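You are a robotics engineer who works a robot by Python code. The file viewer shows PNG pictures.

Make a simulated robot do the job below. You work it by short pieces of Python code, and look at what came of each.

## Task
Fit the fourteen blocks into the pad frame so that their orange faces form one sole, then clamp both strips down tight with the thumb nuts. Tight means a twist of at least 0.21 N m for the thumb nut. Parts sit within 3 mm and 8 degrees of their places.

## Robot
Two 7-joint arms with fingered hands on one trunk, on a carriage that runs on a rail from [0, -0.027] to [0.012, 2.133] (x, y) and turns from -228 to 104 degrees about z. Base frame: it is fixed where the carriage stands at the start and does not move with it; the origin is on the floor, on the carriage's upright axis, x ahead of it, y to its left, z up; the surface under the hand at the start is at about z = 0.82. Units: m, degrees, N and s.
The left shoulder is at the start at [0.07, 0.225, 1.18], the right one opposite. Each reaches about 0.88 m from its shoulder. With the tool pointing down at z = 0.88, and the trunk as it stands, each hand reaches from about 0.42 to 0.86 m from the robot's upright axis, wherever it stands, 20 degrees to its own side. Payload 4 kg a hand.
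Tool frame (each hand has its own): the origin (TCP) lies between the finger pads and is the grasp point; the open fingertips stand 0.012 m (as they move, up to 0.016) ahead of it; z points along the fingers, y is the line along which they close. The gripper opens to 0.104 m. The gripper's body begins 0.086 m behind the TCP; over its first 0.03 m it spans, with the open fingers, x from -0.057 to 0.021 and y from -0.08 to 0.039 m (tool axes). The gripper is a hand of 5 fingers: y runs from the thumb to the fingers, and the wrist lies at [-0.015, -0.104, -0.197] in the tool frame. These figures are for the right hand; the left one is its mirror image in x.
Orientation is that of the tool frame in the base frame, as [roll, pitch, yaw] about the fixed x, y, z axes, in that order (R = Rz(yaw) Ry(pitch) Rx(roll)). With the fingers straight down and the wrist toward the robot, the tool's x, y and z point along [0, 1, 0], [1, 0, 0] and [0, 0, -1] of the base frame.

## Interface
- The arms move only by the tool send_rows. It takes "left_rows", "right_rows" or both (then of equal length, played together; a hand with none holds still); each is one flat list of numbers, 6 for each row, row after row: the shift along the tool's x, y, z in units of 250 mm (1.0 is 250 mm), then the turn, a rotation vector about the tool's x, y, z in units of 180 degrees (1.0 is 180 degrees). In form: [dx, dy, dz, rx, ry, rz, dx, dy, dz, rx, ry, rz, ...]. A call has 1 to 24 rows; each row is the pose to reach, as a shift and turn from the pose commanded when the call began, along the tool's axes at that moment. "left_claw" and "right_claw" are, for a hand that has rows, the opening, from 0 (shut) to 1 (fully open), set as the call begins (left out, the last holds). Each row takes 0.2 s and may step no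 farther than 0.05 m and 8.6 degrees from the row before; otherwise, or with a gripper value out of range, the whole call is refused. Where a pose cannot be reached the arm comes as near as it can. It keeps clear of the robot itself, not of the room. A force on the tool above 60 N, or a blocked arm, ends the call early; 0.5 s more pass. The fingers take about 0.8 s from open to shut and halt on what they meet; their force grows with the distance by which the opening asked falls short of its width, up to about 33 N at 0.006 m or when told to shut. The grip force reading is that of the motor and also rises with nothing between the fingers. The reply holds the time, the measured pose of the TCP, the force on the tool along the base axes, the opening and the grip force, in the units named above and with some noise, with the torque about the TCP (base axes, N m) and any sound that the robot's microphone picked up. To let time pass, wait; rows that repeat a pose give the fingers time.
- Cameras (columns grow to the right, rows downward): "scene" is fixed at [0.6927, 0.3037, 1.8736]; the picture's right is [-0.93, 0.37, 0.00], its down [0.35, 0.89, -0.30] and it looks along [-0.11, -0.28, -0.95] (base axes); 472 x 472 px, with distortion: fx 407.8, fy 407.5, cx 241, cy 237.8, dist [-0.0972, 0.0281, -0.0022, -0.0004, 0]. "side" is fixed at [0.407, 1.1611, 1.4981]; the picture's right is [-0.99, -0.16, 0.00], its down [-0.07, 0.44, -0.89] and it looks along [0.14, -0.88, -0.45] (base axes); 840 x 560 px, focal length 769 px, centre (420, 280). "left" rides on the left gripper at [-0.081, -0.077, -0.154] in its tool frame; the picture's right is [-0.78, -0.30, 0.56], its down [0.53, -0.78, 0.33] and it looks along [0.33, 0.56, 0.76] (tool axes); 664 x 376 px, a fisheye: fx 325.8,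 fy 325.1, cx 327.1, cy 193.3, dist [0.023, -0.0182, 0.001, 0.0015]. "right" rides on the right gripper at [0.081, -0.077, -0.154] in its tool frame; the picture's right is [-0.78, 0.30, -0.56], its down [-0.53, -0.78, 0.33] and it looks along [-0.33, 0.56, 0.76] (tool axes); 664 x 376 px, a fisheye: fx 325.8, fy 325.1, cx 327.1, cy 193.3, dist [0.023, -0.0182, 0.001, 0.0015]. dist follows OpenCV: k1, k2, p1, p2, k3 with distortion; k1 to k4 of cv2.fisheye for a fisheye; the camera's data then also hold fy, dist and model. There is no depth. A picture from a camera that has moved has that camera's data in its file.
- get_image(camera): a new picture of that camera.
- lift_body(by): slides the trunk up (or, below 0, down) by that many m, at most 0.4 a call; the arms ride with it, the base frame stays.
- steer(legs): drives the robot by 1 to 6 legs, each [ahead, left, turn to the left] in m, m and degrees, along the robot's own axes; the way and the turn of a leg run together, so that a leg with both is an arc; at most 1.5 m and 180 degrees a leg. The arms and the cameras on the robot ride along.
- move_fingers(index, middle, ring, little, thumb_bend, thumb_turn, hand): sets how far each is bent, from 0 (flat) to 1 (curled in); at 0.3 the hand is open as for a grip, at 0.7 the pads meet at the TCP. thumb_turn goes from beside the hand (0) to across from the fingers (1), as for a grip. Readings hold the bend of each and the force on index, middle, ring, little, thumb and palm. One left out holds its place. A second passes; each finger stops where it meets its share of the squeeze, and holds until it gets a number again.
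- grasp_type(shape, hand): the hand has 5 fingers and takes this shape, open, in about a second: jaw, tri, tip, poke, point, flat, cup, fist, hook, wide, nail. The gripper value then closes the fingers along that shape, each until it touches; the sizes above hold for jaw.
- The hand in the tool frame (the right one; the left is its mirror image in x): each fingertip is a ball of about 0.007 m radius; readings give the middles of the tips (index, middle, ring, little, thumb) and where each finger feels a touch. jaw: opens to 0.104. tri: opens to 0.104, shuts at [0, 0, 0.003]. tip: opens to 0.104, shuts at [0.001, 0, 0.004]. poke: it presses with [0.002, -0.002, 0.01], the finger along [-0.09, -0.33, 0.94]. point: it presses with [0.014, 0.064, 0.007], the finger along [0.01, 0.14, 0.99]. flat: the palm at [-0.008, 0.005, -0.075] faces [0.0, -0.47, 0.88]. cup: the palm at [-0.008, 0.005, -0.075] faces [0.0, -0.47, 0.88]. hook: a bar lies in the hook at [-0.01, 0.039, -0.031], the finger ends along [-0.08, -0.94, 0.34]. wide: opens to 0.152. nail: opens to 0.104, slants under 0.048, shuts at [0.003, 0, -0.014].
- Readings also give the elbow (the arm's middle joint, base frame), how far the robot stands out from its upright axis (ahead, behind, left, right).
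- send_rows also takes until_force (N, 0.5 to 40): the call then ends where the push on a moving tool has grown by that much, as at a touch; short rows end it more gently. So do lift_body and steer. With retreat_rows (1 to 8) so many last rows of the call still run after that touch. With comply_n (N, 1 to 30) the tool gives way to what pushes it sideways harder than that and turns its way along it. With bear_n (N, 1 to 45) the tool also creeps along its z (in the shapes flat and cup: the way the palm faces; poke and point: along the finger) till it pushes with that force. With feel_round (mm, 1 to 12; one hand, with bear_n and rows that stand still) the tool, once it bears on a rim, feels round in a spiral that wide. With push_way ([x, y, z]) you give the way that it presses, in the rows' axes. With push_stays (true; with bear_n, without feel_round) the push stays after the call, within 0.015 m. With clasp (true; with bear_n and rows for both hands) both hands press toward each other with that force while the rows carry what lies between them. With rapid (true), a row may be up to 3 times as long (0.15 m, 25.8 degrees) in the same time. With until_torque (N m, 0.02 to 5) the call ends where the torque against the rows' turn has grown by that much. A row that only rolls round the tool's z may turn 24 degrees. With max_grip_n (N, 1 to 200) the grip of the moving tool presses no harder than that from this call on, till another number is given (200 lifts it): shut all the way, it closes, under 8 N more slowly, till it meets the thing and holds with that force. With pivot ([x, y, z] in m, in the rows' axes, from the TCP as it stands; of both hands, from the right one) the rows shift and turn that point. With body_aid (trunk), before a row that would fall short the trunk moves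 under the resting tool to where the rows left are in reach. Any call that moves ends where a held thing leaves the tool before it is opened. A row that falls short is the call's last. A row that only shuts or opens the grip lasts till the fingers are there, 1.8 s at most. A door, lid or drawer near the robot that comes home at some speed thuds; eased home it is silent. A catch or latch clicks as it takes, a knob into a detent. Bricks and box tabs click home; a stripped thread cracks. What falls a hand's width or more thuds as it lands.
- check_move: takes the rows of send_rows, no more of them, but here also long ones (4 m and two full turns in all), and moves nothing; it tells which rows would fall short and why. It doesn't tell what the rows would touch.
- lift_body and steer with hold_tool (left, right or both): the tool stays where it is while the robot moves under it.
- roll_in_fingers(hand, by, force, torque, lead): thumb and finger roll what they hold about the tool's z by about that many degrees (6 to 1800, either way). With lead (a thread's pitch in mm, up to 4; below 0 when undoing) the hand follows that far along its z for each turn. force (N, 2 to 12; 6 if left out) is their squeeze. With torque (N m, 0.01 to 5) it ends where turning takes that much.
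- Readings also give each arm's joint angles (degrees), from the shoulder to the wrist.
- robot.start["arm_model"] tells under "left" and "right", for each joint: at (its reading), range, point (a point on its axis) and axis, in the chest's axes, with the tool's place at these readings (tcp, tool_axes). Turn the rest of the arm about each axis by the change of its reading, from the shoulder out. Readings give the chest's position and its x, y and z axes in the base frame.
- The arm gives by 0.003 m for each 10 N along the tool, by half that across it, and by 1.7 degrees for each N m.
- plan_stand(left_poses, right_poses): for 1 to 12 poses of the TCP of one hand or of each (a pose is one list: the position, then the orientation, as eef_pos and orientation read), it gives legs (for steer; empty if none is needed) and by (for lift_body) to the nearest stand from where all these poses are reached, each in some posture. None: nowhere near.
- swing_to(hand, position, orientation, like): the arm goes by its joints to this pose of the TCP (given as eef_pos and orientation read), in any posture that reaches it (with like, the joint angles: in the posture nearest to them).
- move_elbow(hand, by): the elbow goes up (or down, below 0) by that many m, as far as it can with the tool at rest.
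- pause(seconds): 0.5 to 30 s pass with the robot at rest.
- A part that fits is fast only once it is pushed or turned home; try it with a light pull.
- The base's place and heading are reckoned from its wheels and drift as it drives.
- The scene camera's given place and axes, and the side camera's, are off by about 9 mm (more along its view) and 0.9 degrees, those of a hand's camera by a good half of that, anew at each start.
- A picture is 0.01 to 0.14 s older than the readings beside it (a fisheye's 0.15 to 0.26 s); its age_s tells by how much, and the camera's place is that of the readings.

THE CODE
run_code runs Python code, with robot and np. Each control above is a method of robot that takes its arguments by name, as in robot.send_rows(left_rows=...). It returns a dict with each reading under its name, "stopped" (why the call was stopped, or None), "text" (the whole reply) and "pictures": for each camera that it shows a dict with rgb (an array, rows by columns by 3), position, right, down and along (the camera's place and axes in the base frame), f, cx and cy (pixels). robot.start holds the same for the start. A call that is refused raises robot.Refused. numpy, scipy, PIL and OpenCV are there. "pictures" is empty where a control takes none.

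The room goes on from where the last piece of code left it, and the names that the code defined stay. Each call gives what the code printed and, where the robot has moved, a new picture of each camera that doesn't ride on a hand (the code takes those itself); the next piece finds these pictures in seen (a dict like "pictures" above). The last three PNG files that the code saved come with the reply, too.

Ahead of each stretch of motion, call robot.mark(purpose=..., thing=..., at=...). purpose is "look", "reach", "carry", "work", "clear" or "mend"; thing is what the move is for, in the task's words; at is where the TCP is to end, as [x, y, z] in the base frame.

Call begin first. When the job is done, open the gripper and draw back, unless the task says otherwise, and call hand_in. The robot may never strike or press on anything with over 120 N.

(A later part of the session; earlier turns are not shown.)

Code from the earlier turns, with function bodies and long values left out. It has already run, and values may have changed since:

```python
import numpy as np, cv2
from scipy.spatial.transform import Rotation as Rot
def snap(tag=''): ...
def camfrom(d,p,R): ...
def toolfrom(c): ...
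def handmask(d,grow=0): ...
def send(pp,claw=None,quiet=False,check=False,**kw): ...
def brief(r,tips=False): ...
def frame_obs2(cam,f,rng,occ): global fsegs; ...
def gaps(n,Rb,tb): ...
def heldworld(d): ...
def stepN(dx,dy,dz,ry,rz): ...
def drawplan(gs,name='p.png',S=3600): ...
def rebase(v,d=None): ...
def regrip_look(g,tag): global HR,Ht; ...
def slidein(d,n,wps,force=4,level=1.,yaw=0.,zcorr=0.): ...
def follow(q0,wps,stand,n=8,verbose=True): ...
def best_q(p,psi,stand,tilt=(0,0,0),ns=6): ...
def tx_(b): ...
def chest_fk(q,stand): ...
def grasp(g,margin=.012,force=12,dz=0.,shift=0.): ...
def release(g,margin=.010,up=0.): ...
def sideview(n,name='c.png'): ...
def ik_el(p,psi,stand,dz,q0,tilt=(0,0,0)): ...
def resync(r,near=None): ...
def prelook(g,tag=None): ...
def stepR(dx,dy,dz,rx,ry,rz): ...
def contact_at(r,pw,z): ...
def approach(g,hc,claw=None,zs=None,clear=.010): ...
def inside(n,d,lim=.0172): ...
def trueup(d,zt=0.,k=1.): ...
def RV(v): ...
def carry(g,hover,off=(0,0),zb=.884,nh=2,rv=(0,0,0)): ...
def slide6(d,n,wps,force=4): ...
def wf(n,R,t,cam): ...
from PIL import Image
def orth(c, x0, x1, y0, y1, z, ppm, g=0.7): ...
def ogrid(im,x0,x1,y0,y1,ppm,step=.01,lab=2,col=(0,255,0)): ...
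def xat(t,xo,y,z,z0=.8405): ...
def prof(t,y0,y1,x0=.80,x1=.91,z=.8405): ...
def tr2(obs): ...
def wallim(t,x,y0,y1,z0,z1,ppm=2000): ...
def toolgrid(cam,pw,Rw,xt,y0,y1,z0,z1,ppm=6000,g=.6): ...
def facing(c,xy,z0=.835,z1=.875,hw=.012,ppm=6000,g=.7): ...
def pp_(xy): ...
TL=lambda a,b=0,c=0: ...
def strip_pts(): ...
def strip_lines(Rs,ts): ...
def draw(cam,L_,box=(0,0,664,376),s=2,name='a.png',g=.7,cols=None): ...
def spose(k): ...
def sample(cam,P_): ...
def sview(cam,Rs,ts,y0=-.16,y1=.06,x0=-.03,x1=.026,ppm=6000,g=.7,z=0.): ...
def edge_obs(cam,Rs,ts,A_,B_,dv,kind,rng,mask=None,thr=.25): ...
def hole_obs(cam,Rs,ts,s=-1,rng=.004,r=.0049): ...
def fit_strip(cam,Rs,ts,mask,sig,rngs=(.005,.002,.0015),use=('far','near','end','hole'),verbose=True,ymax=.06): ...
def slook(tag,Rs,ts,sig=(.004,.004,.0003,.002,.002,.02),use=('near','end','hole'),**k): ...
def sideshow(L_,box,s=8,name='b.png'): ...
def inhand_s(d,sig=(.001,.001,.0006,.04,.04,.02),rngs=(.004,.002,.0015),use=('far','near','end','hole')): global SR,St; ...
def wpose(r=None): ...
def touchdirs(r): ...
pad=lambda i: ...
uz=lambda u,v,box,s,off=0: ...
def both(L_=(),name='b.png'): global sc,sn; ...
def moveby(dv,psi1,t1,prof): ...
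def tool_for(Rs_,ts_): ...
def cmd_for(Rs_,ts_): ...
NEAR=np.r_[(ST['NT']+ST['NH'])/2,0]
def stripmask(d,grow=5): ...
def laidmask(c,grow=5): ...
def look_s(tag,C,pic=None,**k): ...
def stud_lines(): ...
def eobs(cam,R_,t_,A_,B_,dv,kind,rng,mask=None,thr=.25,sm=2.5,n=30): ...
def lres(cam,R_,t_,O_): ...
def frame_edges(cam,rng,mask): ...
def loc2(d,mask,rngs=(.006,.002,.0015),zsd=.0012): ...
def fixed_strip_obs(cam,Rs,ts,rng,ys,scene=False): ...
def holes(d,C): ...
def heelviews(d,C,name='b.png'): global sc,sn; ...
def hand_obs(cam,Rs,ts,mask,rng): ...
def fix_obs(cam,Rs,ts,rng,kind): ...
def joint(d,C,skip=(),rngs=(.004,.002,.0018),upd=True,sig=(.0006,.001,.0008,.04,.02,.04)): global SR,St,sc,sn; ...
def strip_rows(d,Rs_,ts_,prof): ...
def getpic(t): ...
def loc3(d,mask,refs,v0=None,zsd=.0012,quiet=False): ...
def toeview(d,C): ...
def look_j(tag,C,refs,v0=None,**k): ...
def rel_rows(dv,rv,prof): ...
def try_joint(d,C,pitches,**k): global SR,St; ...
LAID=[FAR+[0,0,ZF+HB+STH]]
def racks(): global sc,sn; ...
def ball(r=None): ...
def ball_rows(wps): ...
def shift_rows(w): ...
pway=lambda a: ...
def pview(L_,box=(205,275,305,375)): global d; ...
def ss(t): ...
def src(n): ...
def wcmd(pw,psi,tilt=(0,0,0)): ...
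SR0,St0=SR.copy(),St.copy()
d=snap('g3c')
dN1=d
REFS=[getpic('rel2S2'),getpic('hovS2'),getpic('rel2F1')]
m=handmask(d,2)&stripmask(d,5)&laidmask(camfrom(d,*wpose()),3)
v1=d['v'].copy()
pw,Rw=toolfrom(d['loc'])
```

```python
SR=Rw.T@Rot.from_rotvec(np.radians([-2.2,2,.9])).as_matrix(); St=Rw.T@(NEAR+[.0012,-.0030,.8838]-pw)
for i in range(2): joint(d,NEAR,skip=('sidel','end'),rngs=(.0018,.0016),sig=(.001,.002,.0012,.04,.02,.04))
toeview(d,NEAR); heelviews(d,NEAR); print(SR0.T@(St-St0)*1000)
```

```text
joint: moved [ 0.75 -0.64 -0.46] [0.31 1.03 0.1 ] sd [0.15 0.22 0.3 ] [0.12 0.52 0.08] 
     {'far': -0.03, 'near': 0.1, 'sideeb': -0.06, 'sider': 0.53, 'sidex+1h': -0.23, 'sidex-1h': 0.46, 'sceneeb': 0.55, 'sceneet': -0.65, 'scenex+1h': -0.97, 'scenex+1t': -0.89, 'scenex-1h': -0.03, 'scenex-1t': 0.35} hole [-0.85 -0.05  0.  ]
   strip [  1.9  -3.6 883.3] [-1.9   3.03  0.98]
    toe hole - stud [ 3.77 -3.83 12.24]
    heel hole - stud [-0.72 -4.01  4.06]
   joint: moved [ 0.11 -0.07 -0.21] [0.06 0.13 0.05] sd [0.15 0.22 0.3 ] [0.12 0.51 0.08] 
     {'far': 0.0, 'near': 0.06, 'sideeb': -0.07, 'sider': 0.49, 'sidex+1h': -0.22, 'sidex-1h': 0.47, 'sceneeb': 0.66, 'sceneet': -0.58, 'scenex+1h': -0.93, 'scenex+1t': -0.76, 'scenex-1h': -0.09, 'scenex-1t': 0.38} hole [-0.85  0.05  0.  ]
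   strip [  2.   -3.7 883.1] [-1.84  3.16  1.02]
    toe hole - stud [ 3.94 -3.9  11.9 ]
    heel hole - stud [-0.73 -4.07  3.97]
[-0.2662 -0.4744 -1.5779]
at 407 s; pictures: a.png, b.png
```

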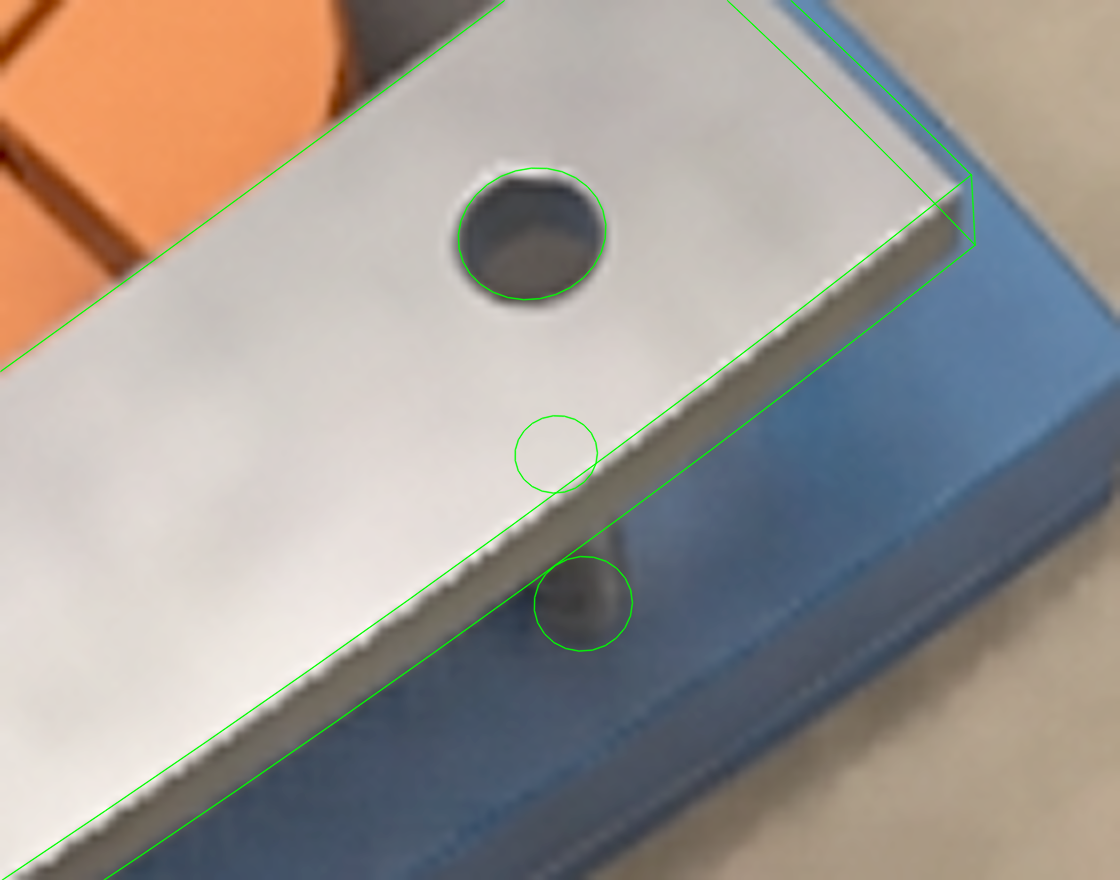

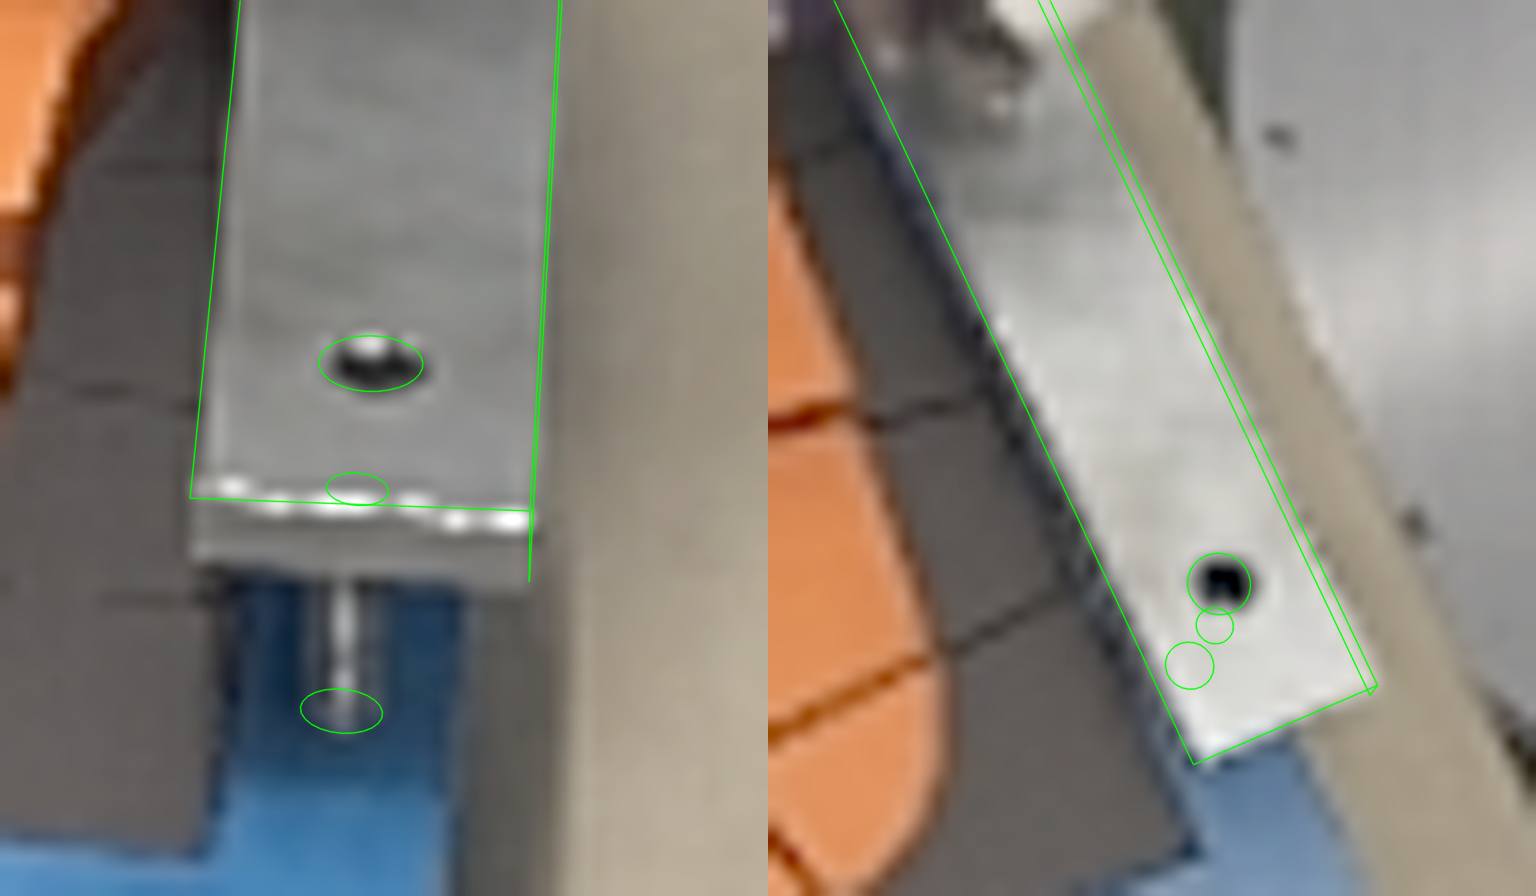

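```python
SR=Rw.T@Rot.from_rotvec(np.radians([-1.85,.7,1.05])).as_matrix()
pp=rel_rows((-1.4,4.0,-3.6),(1.0,0,-1.1),[(.3,.1),(.75,.5),(1,.9),(1,1),(1,1),(1,1)])
r=send(pp); brief(r,True)
def lookN(tag,v0=None,**k):
    d=snap(tag); m=handmask(d,2)&stripmask(d,5)&laidmask(camfrom(d,*wpose()),3); loc3(d,m,[dN1]+REFS,v0)
    for i in range(2): joint(d,NEAR,skip=('sidel','end'),rngs=(.002,.0016),sig=(.001,.0015,.0008,.03,.004,.03))
    toeview(d,NEAR); heelviews(d,NEAR); return d
d=lookN('hovN2',dN1['v'])
```

```text
t 408.4  [0.4321, 0.0017, 0.8837] [177.2, -1.1, 88.5] F [-0.3, 0.0, -2.1] gap 0.0269 grip 11.1 [4.8, 5.4, 0.1, 0.0, 10.3, 0.0] q [42, 48, -90, 127, 4, -93, 104]
t 408.4  [0.4321, 0.0017, 0.8837] [177.2, -1.1, 88.5] F [-0.3, 0.0, -2.1] gap 0.0269 grip 11.1 [4.8, 5.4, 0.1, 0.0, 10.3, 0.0] q [42, 48, -90, 127, 4, -93, 104]
   tips [[-0.0093, 0.02, 0.0038], [0.0089, 0.0199, 0.0041], [0.0248, -0.0036, -0.0662], [0.0368, -0.0054, -0.0709], [-0.0005, -0.0226, 0.0031]] bend [0.6, 0.6, 1.0, 1.0, 0.59, 1.0]
hovN2 seen-meas [ 1.18 -3.4   0.11] [ 0.13  0.03 -0.05] sd [0.27 0.2  0.34] n 76 med 0.03
   joint: moved [ 0.15 -0.16 -0.79] [-0.    0.15 -0.92] sd [0.13 0.22 0.28] [0.12 0.22 0.07] 
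     {'far': -0.12, 'near': 0.24, 'sideeb': -0.3, 'sider': 0.06, 'sidex+1h': -0.09, 'sidex-1h': 0.29, 'sceneeb': 0.49, 'sceneet': -0.58, 'scenex+1h': -1.4, 'scenex+1t': -0.01, 'scenex-1h': -0.23, 'scenex-1t': -0.36} hole [-1.35 -0.15  0.  ]
   strip [  0.5   0.1 878.3] [-0.69  0.92 -1.08]
    toe hole - stud [-1.96  0.02  4.68]
    heel hole - stud [ 2.74 -0.04  1.62]
   joint: moved [-0.22  0.25  0.51] [-0.22  0.19 -0.19] sd [0.14 0.21 0.29] [0.12 0.22 0.07] 
     {'far': -0.15, 'near': 0.33, 'sideeb': -0.12, 'sider': -0.01, 'sidex+1h': -0.16, 'sidex-1h': 0.51, 'sceneeb': 0.72, 'sceneet': -0.58, 'scenex+1h': -0.91, 'scenex+1t': -0.84, 'scenex-1h': -0.2, 'scenex-1t': -0.34} hole [-0.95  0.15  0.  ]
   strip [  0.3   0.4 878.9] [-0.91  1.11 -1.27]
    toe hole - stud [-2.59  0.27  5.67]
    heel hole - stud [2.91 0.18 1.65]
at 408 s; pictures: scene, side, a.png, b.png
```

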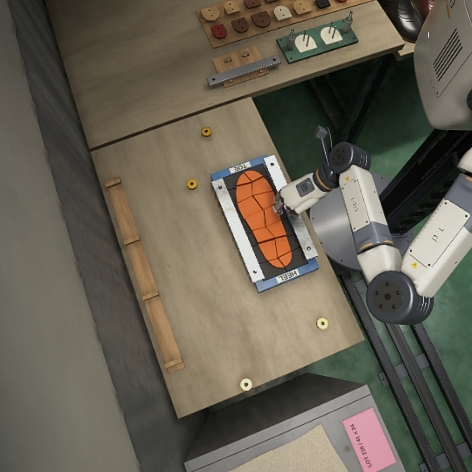

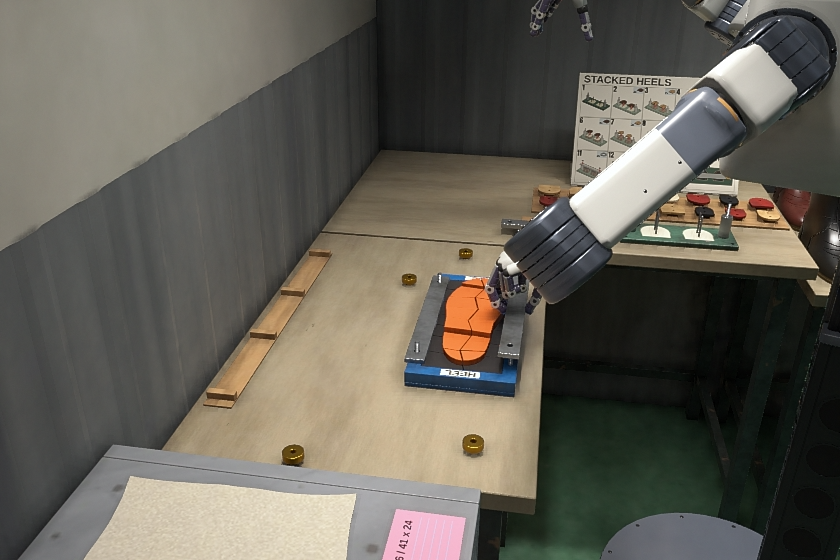

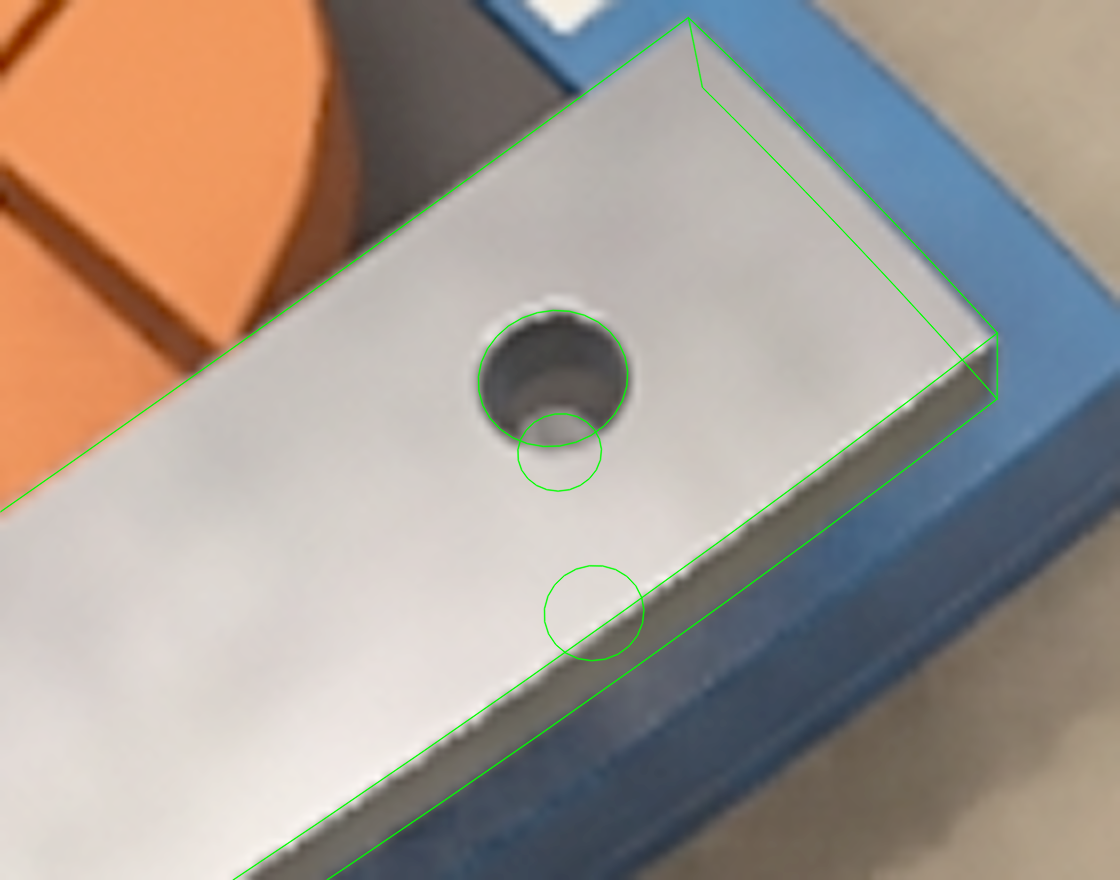

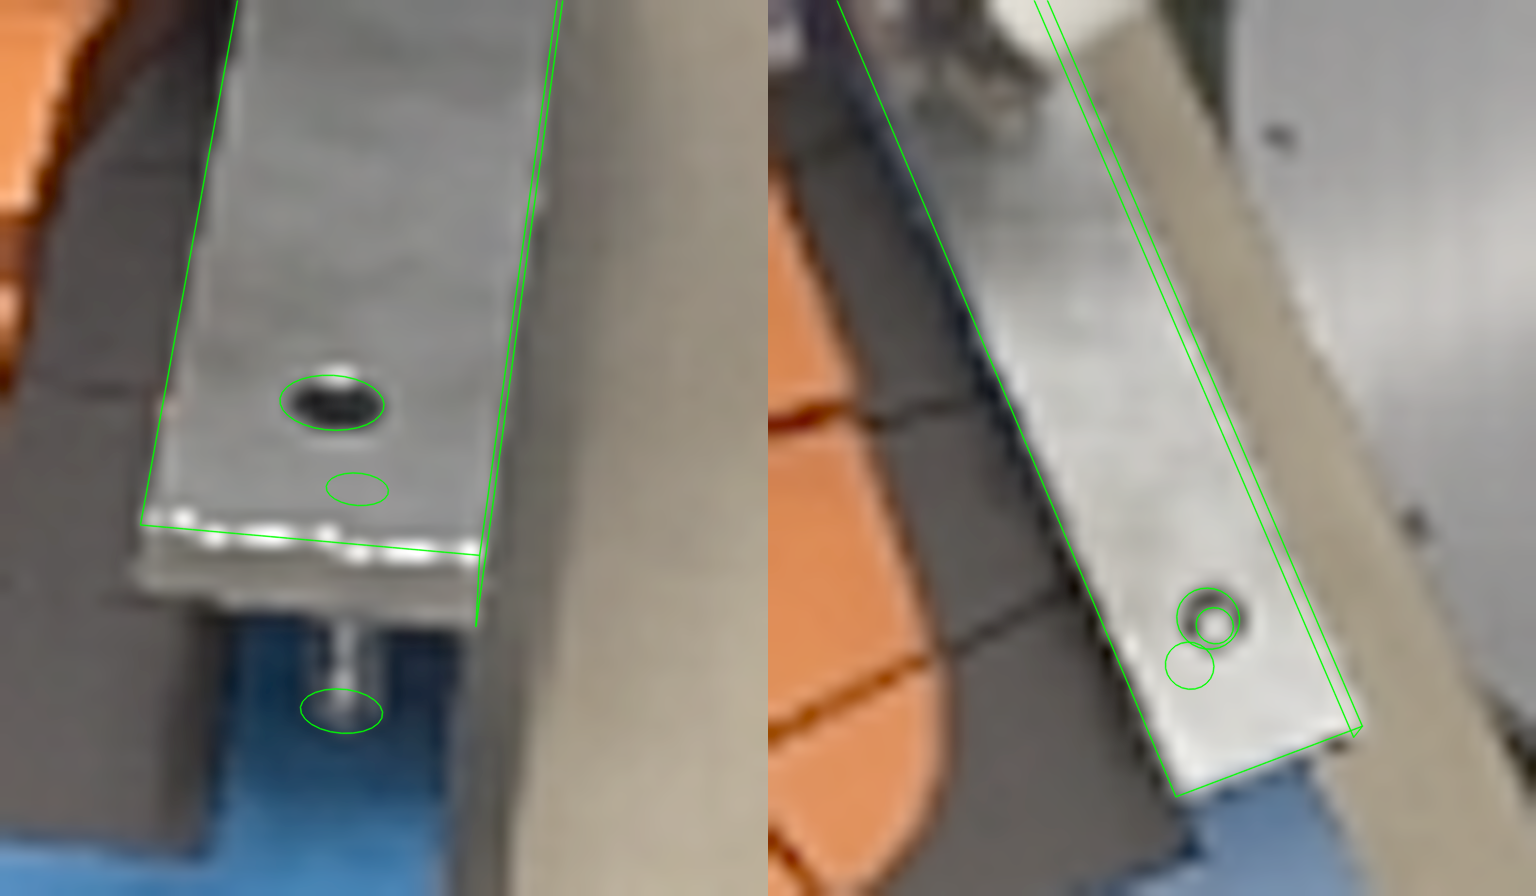

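```python
dN2=d
pp=rel_rows((-.1,-.1,-4.2),(0,0,1.2),[(.3,0),(.75,0),(1,.1),(1,.4),(1,.8),(1,1),(1,1),(1,1)])
r=send(pp); brief(r,True)
d=lookN('lowN1',dN2['v'])
```

```text
t 410.1  [0.4303, -0.0013, 0.8796] [177.2, -1.3, 89.9] F [-0.4, 0.0, -2.6] gap 0.0269 grip 10.9 [4.9, 5.3, 0.0, 0.0, 10.3, 0.0] q [41, 47, -90, 126, 4, -94, 105]
t 410.1  [0.4303, -0.0013, 0.8796] [177.2, -1.3, 89.9] F [-0.4, 0.0, -2.6] gap 0.0269 grip 10.9 [4.9, 5.3, 0.0, 0.0, 10.3, 0.0] q [41, 47, -90, 126, 4, -94, 105]
   tips [[-0.0093, 0.02, 0.0038], [0.0089, 0.0199, 0.0041], [0.0248, -0.0036, -0.0662], [0.0368, -0.0054, -0.0709], [-0.0005, -0.0226, 0.0031]] bend [0.6, 0.6, 1.0, 1.0, 0.59, 1.0]
lowN1 seen-meas [ 2.63 -1.46 -0.42] [0.   0.04 0.01] sd [0.26 0.19 0.33] n 76 med 0.03
   joint: moved [ 0.01  0.05 -0.09] [-0.    0.18 -0.06] sd [0.14 0.21 0.28] [0.12 0.22 0.07] 
     {'far': -0.14, 'near': 0.3, 'sideeb': -0.14, 'sider': -0.13, 'sidex+1h': -0.05, 'sidex-1h': 0.45, 'sceneeb': 0.76, 'sceneet': -0.43, 'scenex+1h': -0.9, 'scenex+1t': -0.83, 'scenex-1h': 0.08, 'scenex-1t': -0.21} hole [-0.85  0.15  0.  ]
   strip [ -0.   -0.7 874.1] [-0.85  1.27  0.14]
    toe hole - stud [ 0.11 -0.79  0.79]
    heel hole - stud [-0.55 -0.82 -2.91]
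   joint: moved [ 0.   -0.02 -0.01] [-0.02  0.16 -0.01] sd [0.14 0.21 0.28] [0.12 0.22 0.07] 
     {'far': -0.13, 'near': 0.28, 'sideeb': -0.14, 'sider': -0.14, 'sidex+1h': -0.05, 'sidex-1h': 0.45, 'sceneeb': 0.67, 'sceneet': -0.52, 'scenex+1h': -0.91, 'scenex+1t': -0.82, 'scenex-1h': 0.09, 'scenex-1t': -0.2} hole [-0.95  0.05  0.  ]
   strip [ -0.   -0.7 874.1] [-0.87  1.44  0.13]
    toe hole - stud [ 0.08 -0.82  0.83]
    heel hole - stud [-0.55 -0.85 -2.97]
at 410 s; pictures: scene, side, a.png, b.png
```

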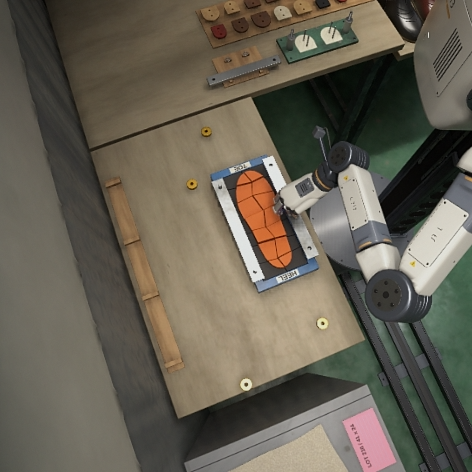

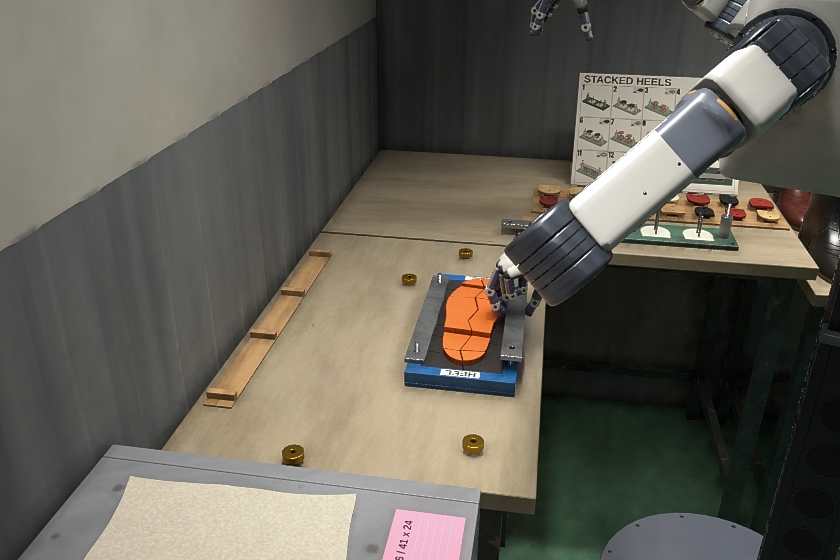

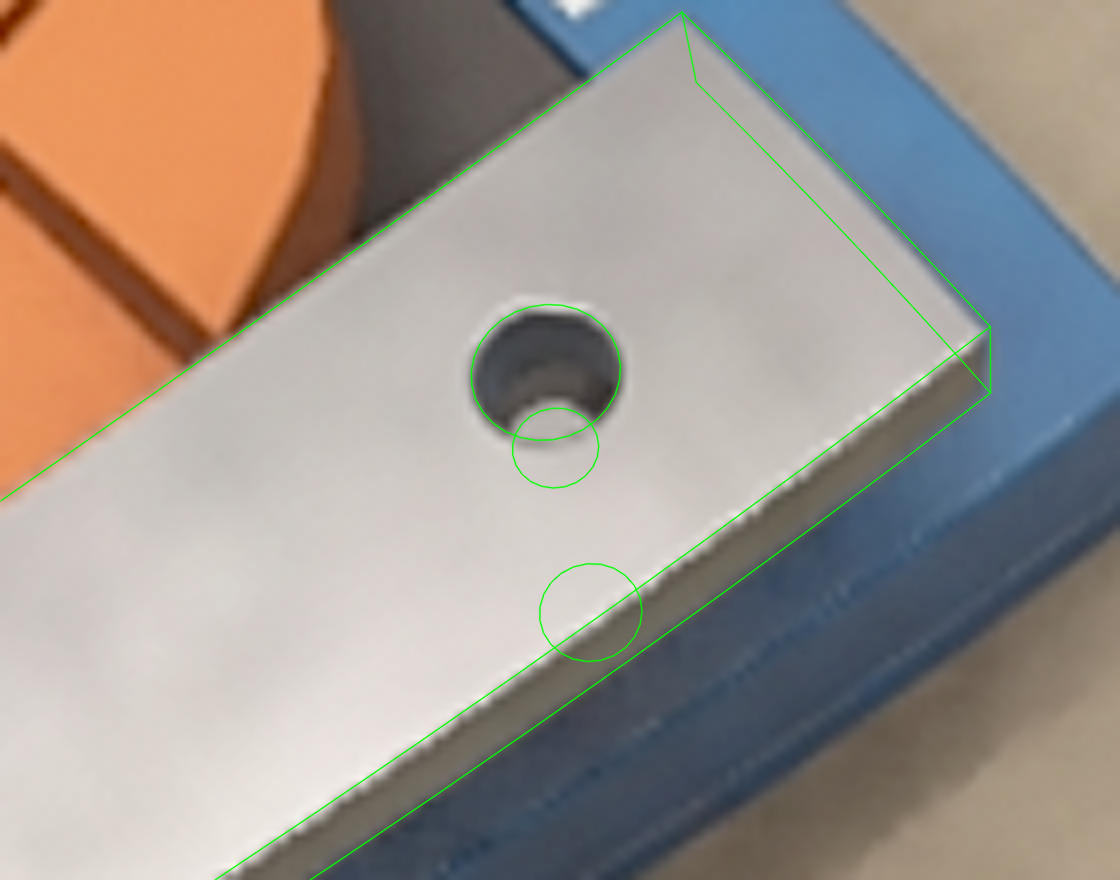

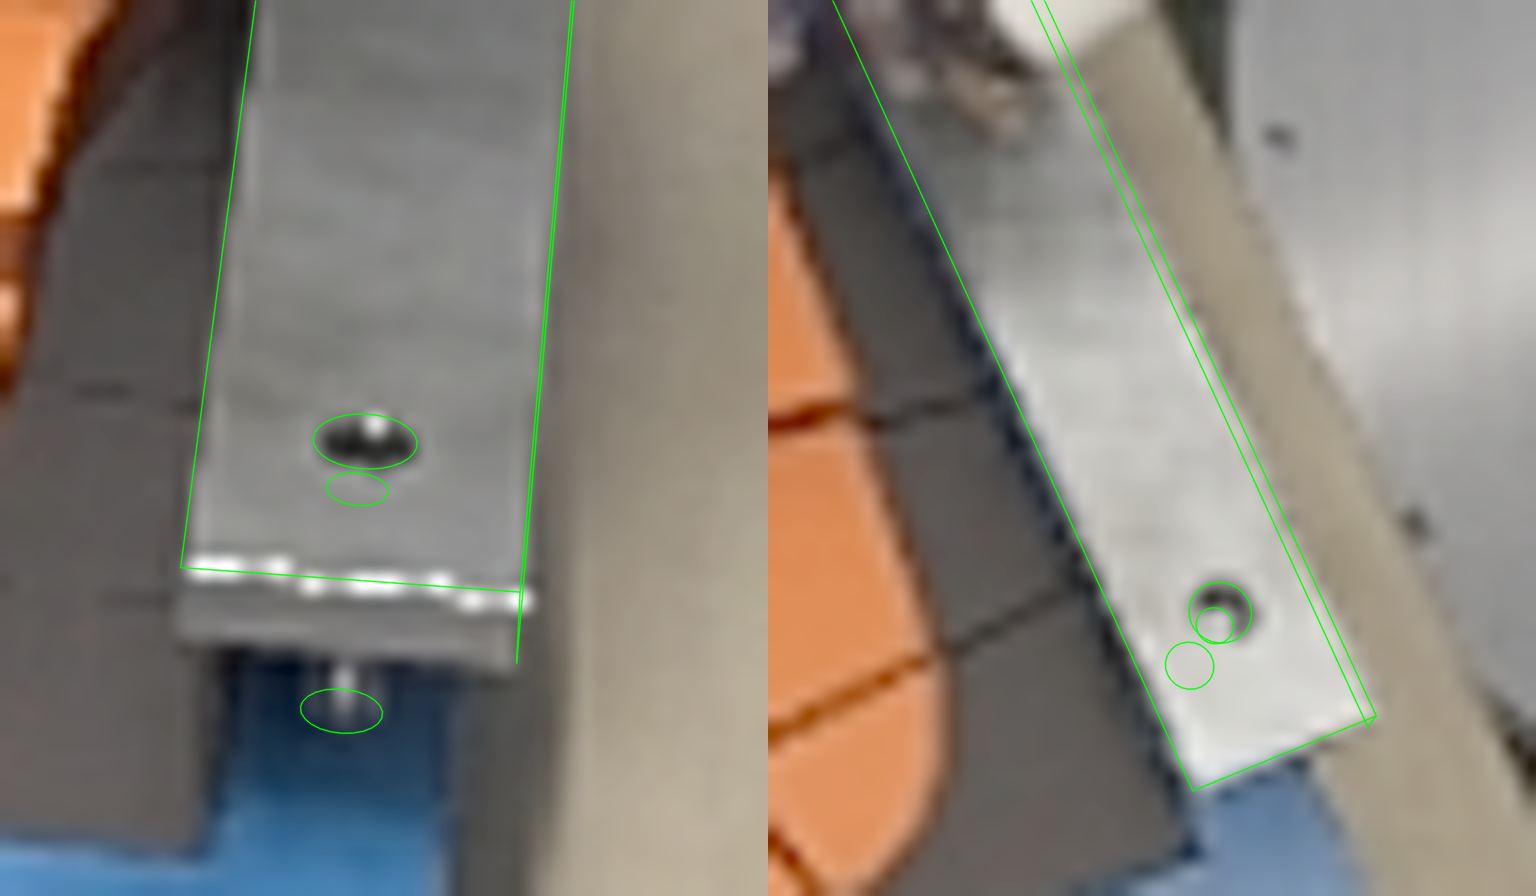

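```python
dL1=d
pp=rel_rows((0,.6,-6.2),(.5,0,0),[(.4,.1),(.9,.35),(1,.65),(1,.9),(1,1),(1,1),(1,1)])
r=send(pp); brief(r,True); touchdirs(r)
d=lookN('lowN2',dL1['v'])
pw,Rw=toolfrom(d['loc']); print((d['tips'][[0,1,4]]@Rw.T+pw).round(4))
Image.fromarray(ogrid(orth(d['loc'],.40,.50,-.07,.06,.857,9000),.40,.50,-.07,.06,9000)).save('c.png')
```

```text
t 411.6  [0.4315, 0.0006, 0.8739] [177.1, -1.7, 89.8] F [0.8, 0.6, -1.9] gap 0.0269 grip 11.0 [4.7, 6.3, 0.0, 0.0, 10.9, 0.0] q [40, 46, -90, 126, 3, -94, 105]
t 411.6  [0.4315, 0.0006, 0.8739] [177.1, -1.7, 89.8] F [0.8, 0.6, -1.9] gap 0.0269 grip 11.0 [4.7, 6.3, 0.0, 0.0, 10.9, 0.0] q [40, 46, -90, 126, 3, -94, 105]
   tips [[-0.0093, 0.02, 0.0038], [0.0089, 0.0199, 0.0041], [0.0248, -0.0036, -0.0662], [0.0368, -0.0054, -0.0709], [-0.0005, -0.0226, 0.0031]] bend [0.6, 0.61, 1.0, 1.0, 0.59, 1.0]
   finger 0 touch from ball centre (world mm) [-4.6 -0.1 -0.1] elev -2.0
   finger 1 touch from ball centre (world mm) [-4.6 -0.1  0.1] elev 1.0
   finger 4 touch from ball centre (world mm) [5.8 0.3 0.1] elev 1.0
lowN2 seen-meas [ 1.84 -1.84  0.01] [0.02 0.   0.09] sd [0.27 0.19 0.35] n 76 med 0.03
   joint: moved [-0.15 -0.35  0.35] [1.32 0.11 0.06] sd [0.14 0.21 0.28] [0.12 0.22 0.07] 
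     {'far': -0.09, 'near': 0.2, 'sideeb': -0.06, 'sider': 0.32, 'sidex+1h': -0.31, 'sidex-1h': 0.31, 'sceneeb': 0.77, 'sceneet': -0.32, 'scenex+1h': -0.7, 'scenex+1t': -1.0, 'scenex-1h': -0.04, 'scenex-1t': 0.04} hole [-0.95  0.35  0.  ]
   strip [  0.2   0.5 869.2] [0.86 1.41 0.16]
    toe hole - stud [ 0.36  0.59 -7.87]
    heel hole - stud [-0.29  0.56 -4.11]
   joint: moved [-0.02  0.69  0.17] [0.09 0.09 0.01] sd [0.14 0.22 0.28] [0.12 0.22 0.08] 
     {'far': -0.08, 'near': 0.16, 'sideeb': -0.05, 'sider': 0.41, 'sidex+1h': -0.3, 'sidex-1h': 0.35, 'sceneeb': 0.87, 'sceneet': -0.29, 'scenex+1h': -0.92, 'scenex+1t': -0.91, 'scenex-1h': 0.06, 'scenex-1t': 0.07} hole [-1.05  0.15  0.  ]
   strip [  0.2   1.1 869.4] [0.95 1.5  0.17]
    toe hole - stud [ 0.36  1.3  -7.89]
    heel hole - stud [-0.34  1.26 -3.73]
[[ 0.4539 -0.0066  0.8658]
 [ 0.4539  0.0116  0.8661]
 [ 0.4114  0.0024  0.8646]]
at 412 s; pictures: scene, side, a.png, b.png, c.png
```

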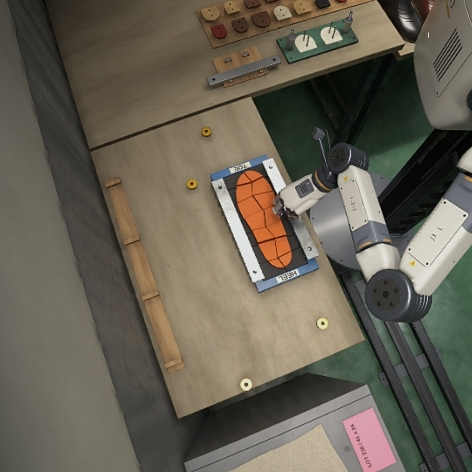

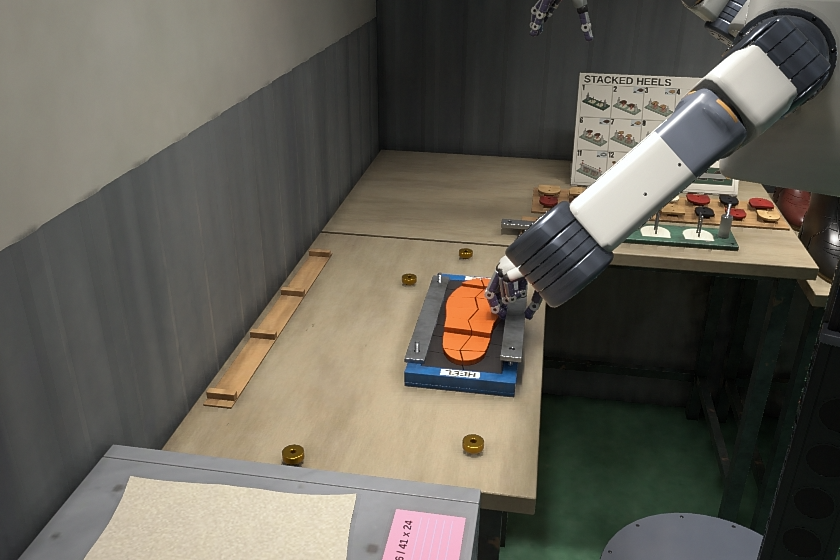

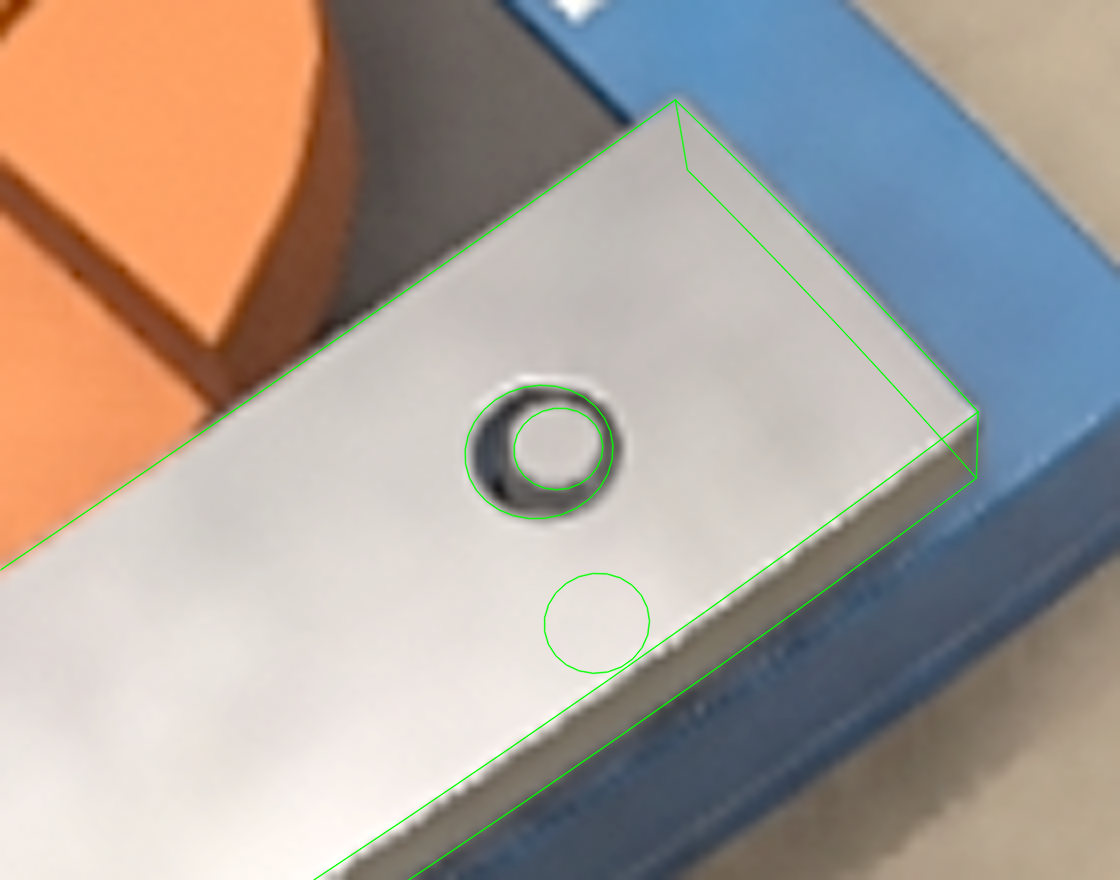

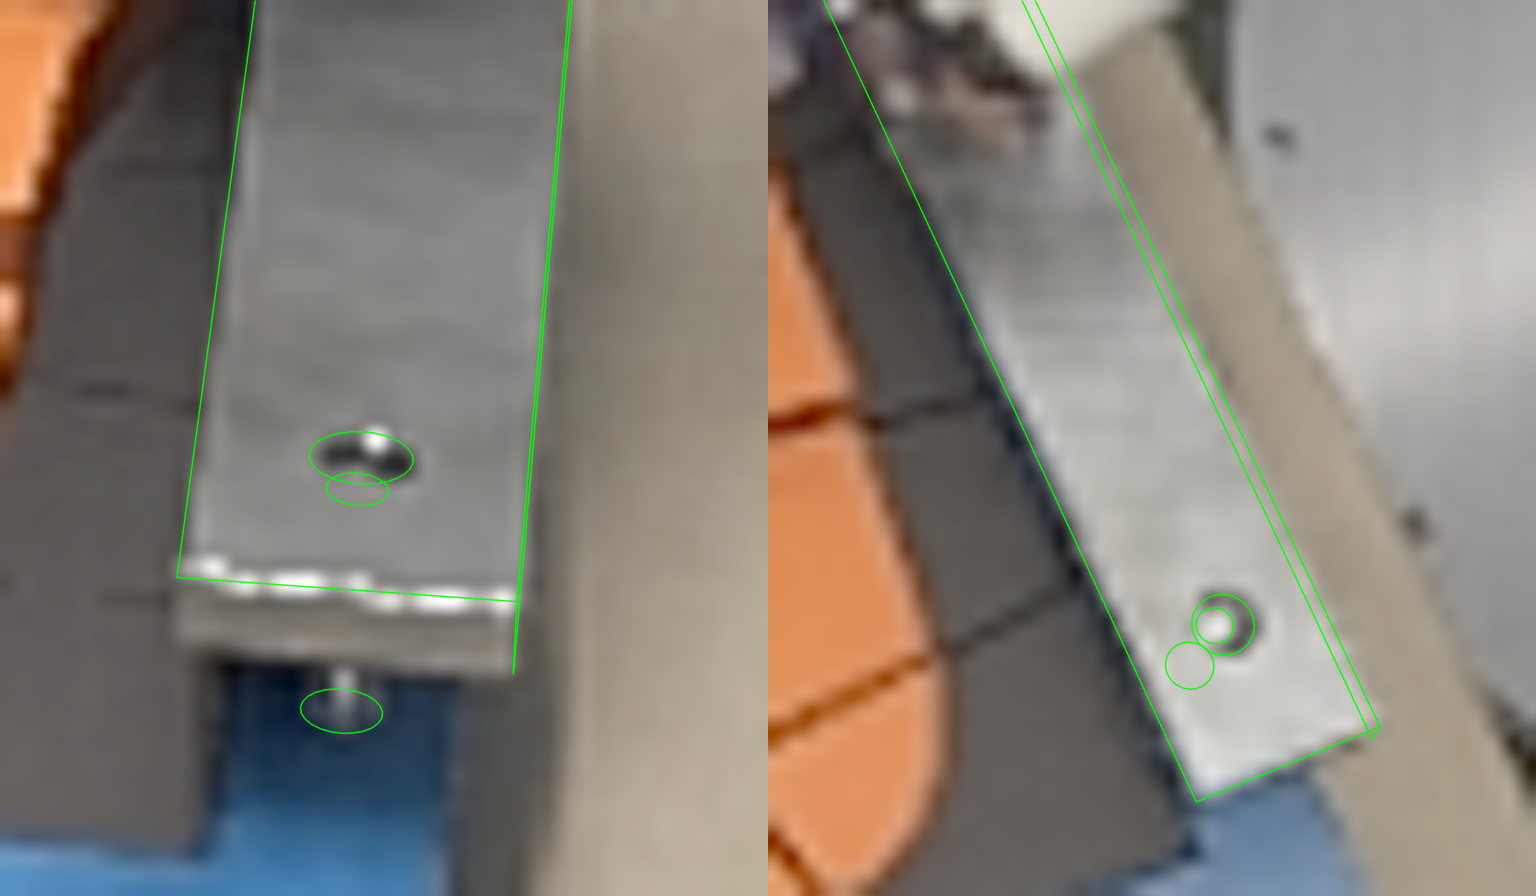

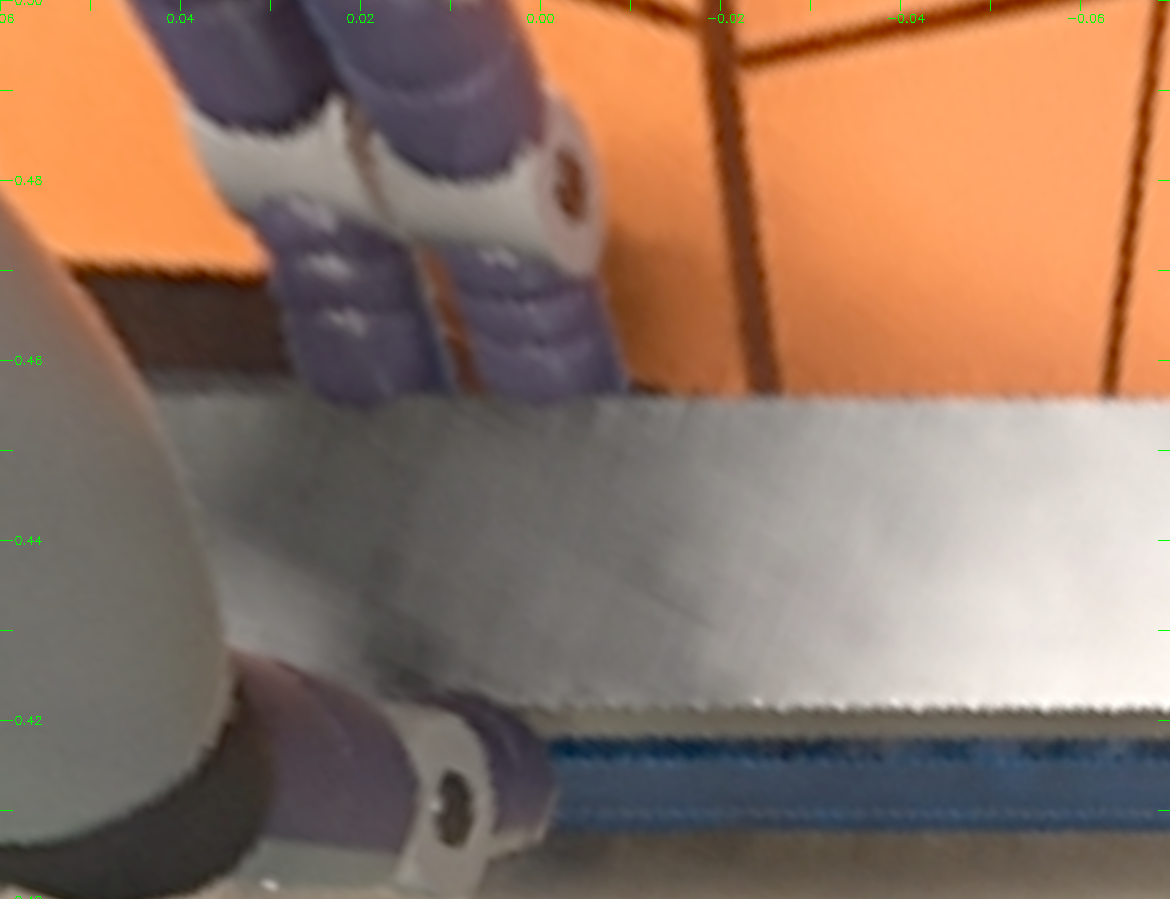

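```python
r=send(rel_rows((.2,-.9,-1.5),(-.3,0,0),[(.6,.4),(1,1),(1,1)])); brief(r,True)
robot.mark(purpose='clear',thing='second strip',at=[0.4315,0.0,0.885])
r=send(shift_rows([(0,0,0),(0,0,.5),(0,0,2),(0,0,5),(0,0,9),(0,0,12),(0,0,12),(0,0,12)]),claw=50/104); brief(r,True)
d=snap('relN'); LAID.append(np.r_[NEAR[:2],.8503]) if len(LAID)<2 else None
m=handmask(d,2)&laidmask(camfrom(d,*wpose()),5); loc3(d,m,[dN1]+REFS,dL1['v'])
d['Rs'],d['ts']=np.eye(3),np.r_[NEAR[:2],.8503]; toeview(d,NEAR); heelviews(d,NEAR)
```

```text
t 412.3  [0.4305, -0.0001, 0.8711] [177.3, -1.4, 89.9] F [0.2, 0.5, -1.4] gap 0.0269 grip 11.2 [4.6, 6.3, 0.0, 0.0, 10.9, 0.1] q [40, 46, -90, 125, 3, -93, 105]
t 412.3  [0.4305, -0.0001, 0.8711] [177.3, -1.4, 89.9] F [0.2, 0.5, -1.4] gap 0.0269 grip 11.2 [4.6, 6.3, 0.0, 0.0, 10.9, 0.1] q [40, 46, -90, 125, 3, -93, 105]
   tips [[-0.0093, 0.02, 0.0038], [0.0089, 0.0199, 0.0041], [0.0248, -0.0036, -0.0662], [0.0368, -0.0054, -0.0709], [-0.0005, -0.0226, 0.0031]] bend [0.6, 0.61, 1.0, 1.0, 0.59, 1.0]
t 414.9  [0.4316, -0.0007, 0.8841] [177.3, -1.4, 89.9] F [0.4, 0.4, -0.7] gap 0.0504 grip 0.0 [0.0, 0.0, 0.1, 0.1, 0.1, 0.1] q [41, 47, -89, 127, 4, -94, 104]
t 414.9  [0.4316, -0.0007, 0.8841] [177.3, -1.4, 89.9] F [0.4, 0.4, -0.7] gap 0.0504 grip 0.0 [0.0, 0.0, 0.1, 0.1, 0.1, 0.1] q [41, 47, -89, 127, 4, -94, 104]
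   tips [[-0.0084, 0.0321, 0.0032], [0.0095, 0.0323, 0.0038], [0.0245, -0.0073, -0.0548], [0.0353, -0.0076, -0.0625], [0.0003, -0.034, 0.0029]] bend [0.51, 0.51, 0.95, 0.96, 0.51, 1.0]
relN seen-meas [ 1.73 -1.63 -0.56] [-0.04 -0.01  0.01] sd [0.27 0.19 0.35] n 78 med 0.03
at 415 s; pictures: scene, side, a.png, b.png
```

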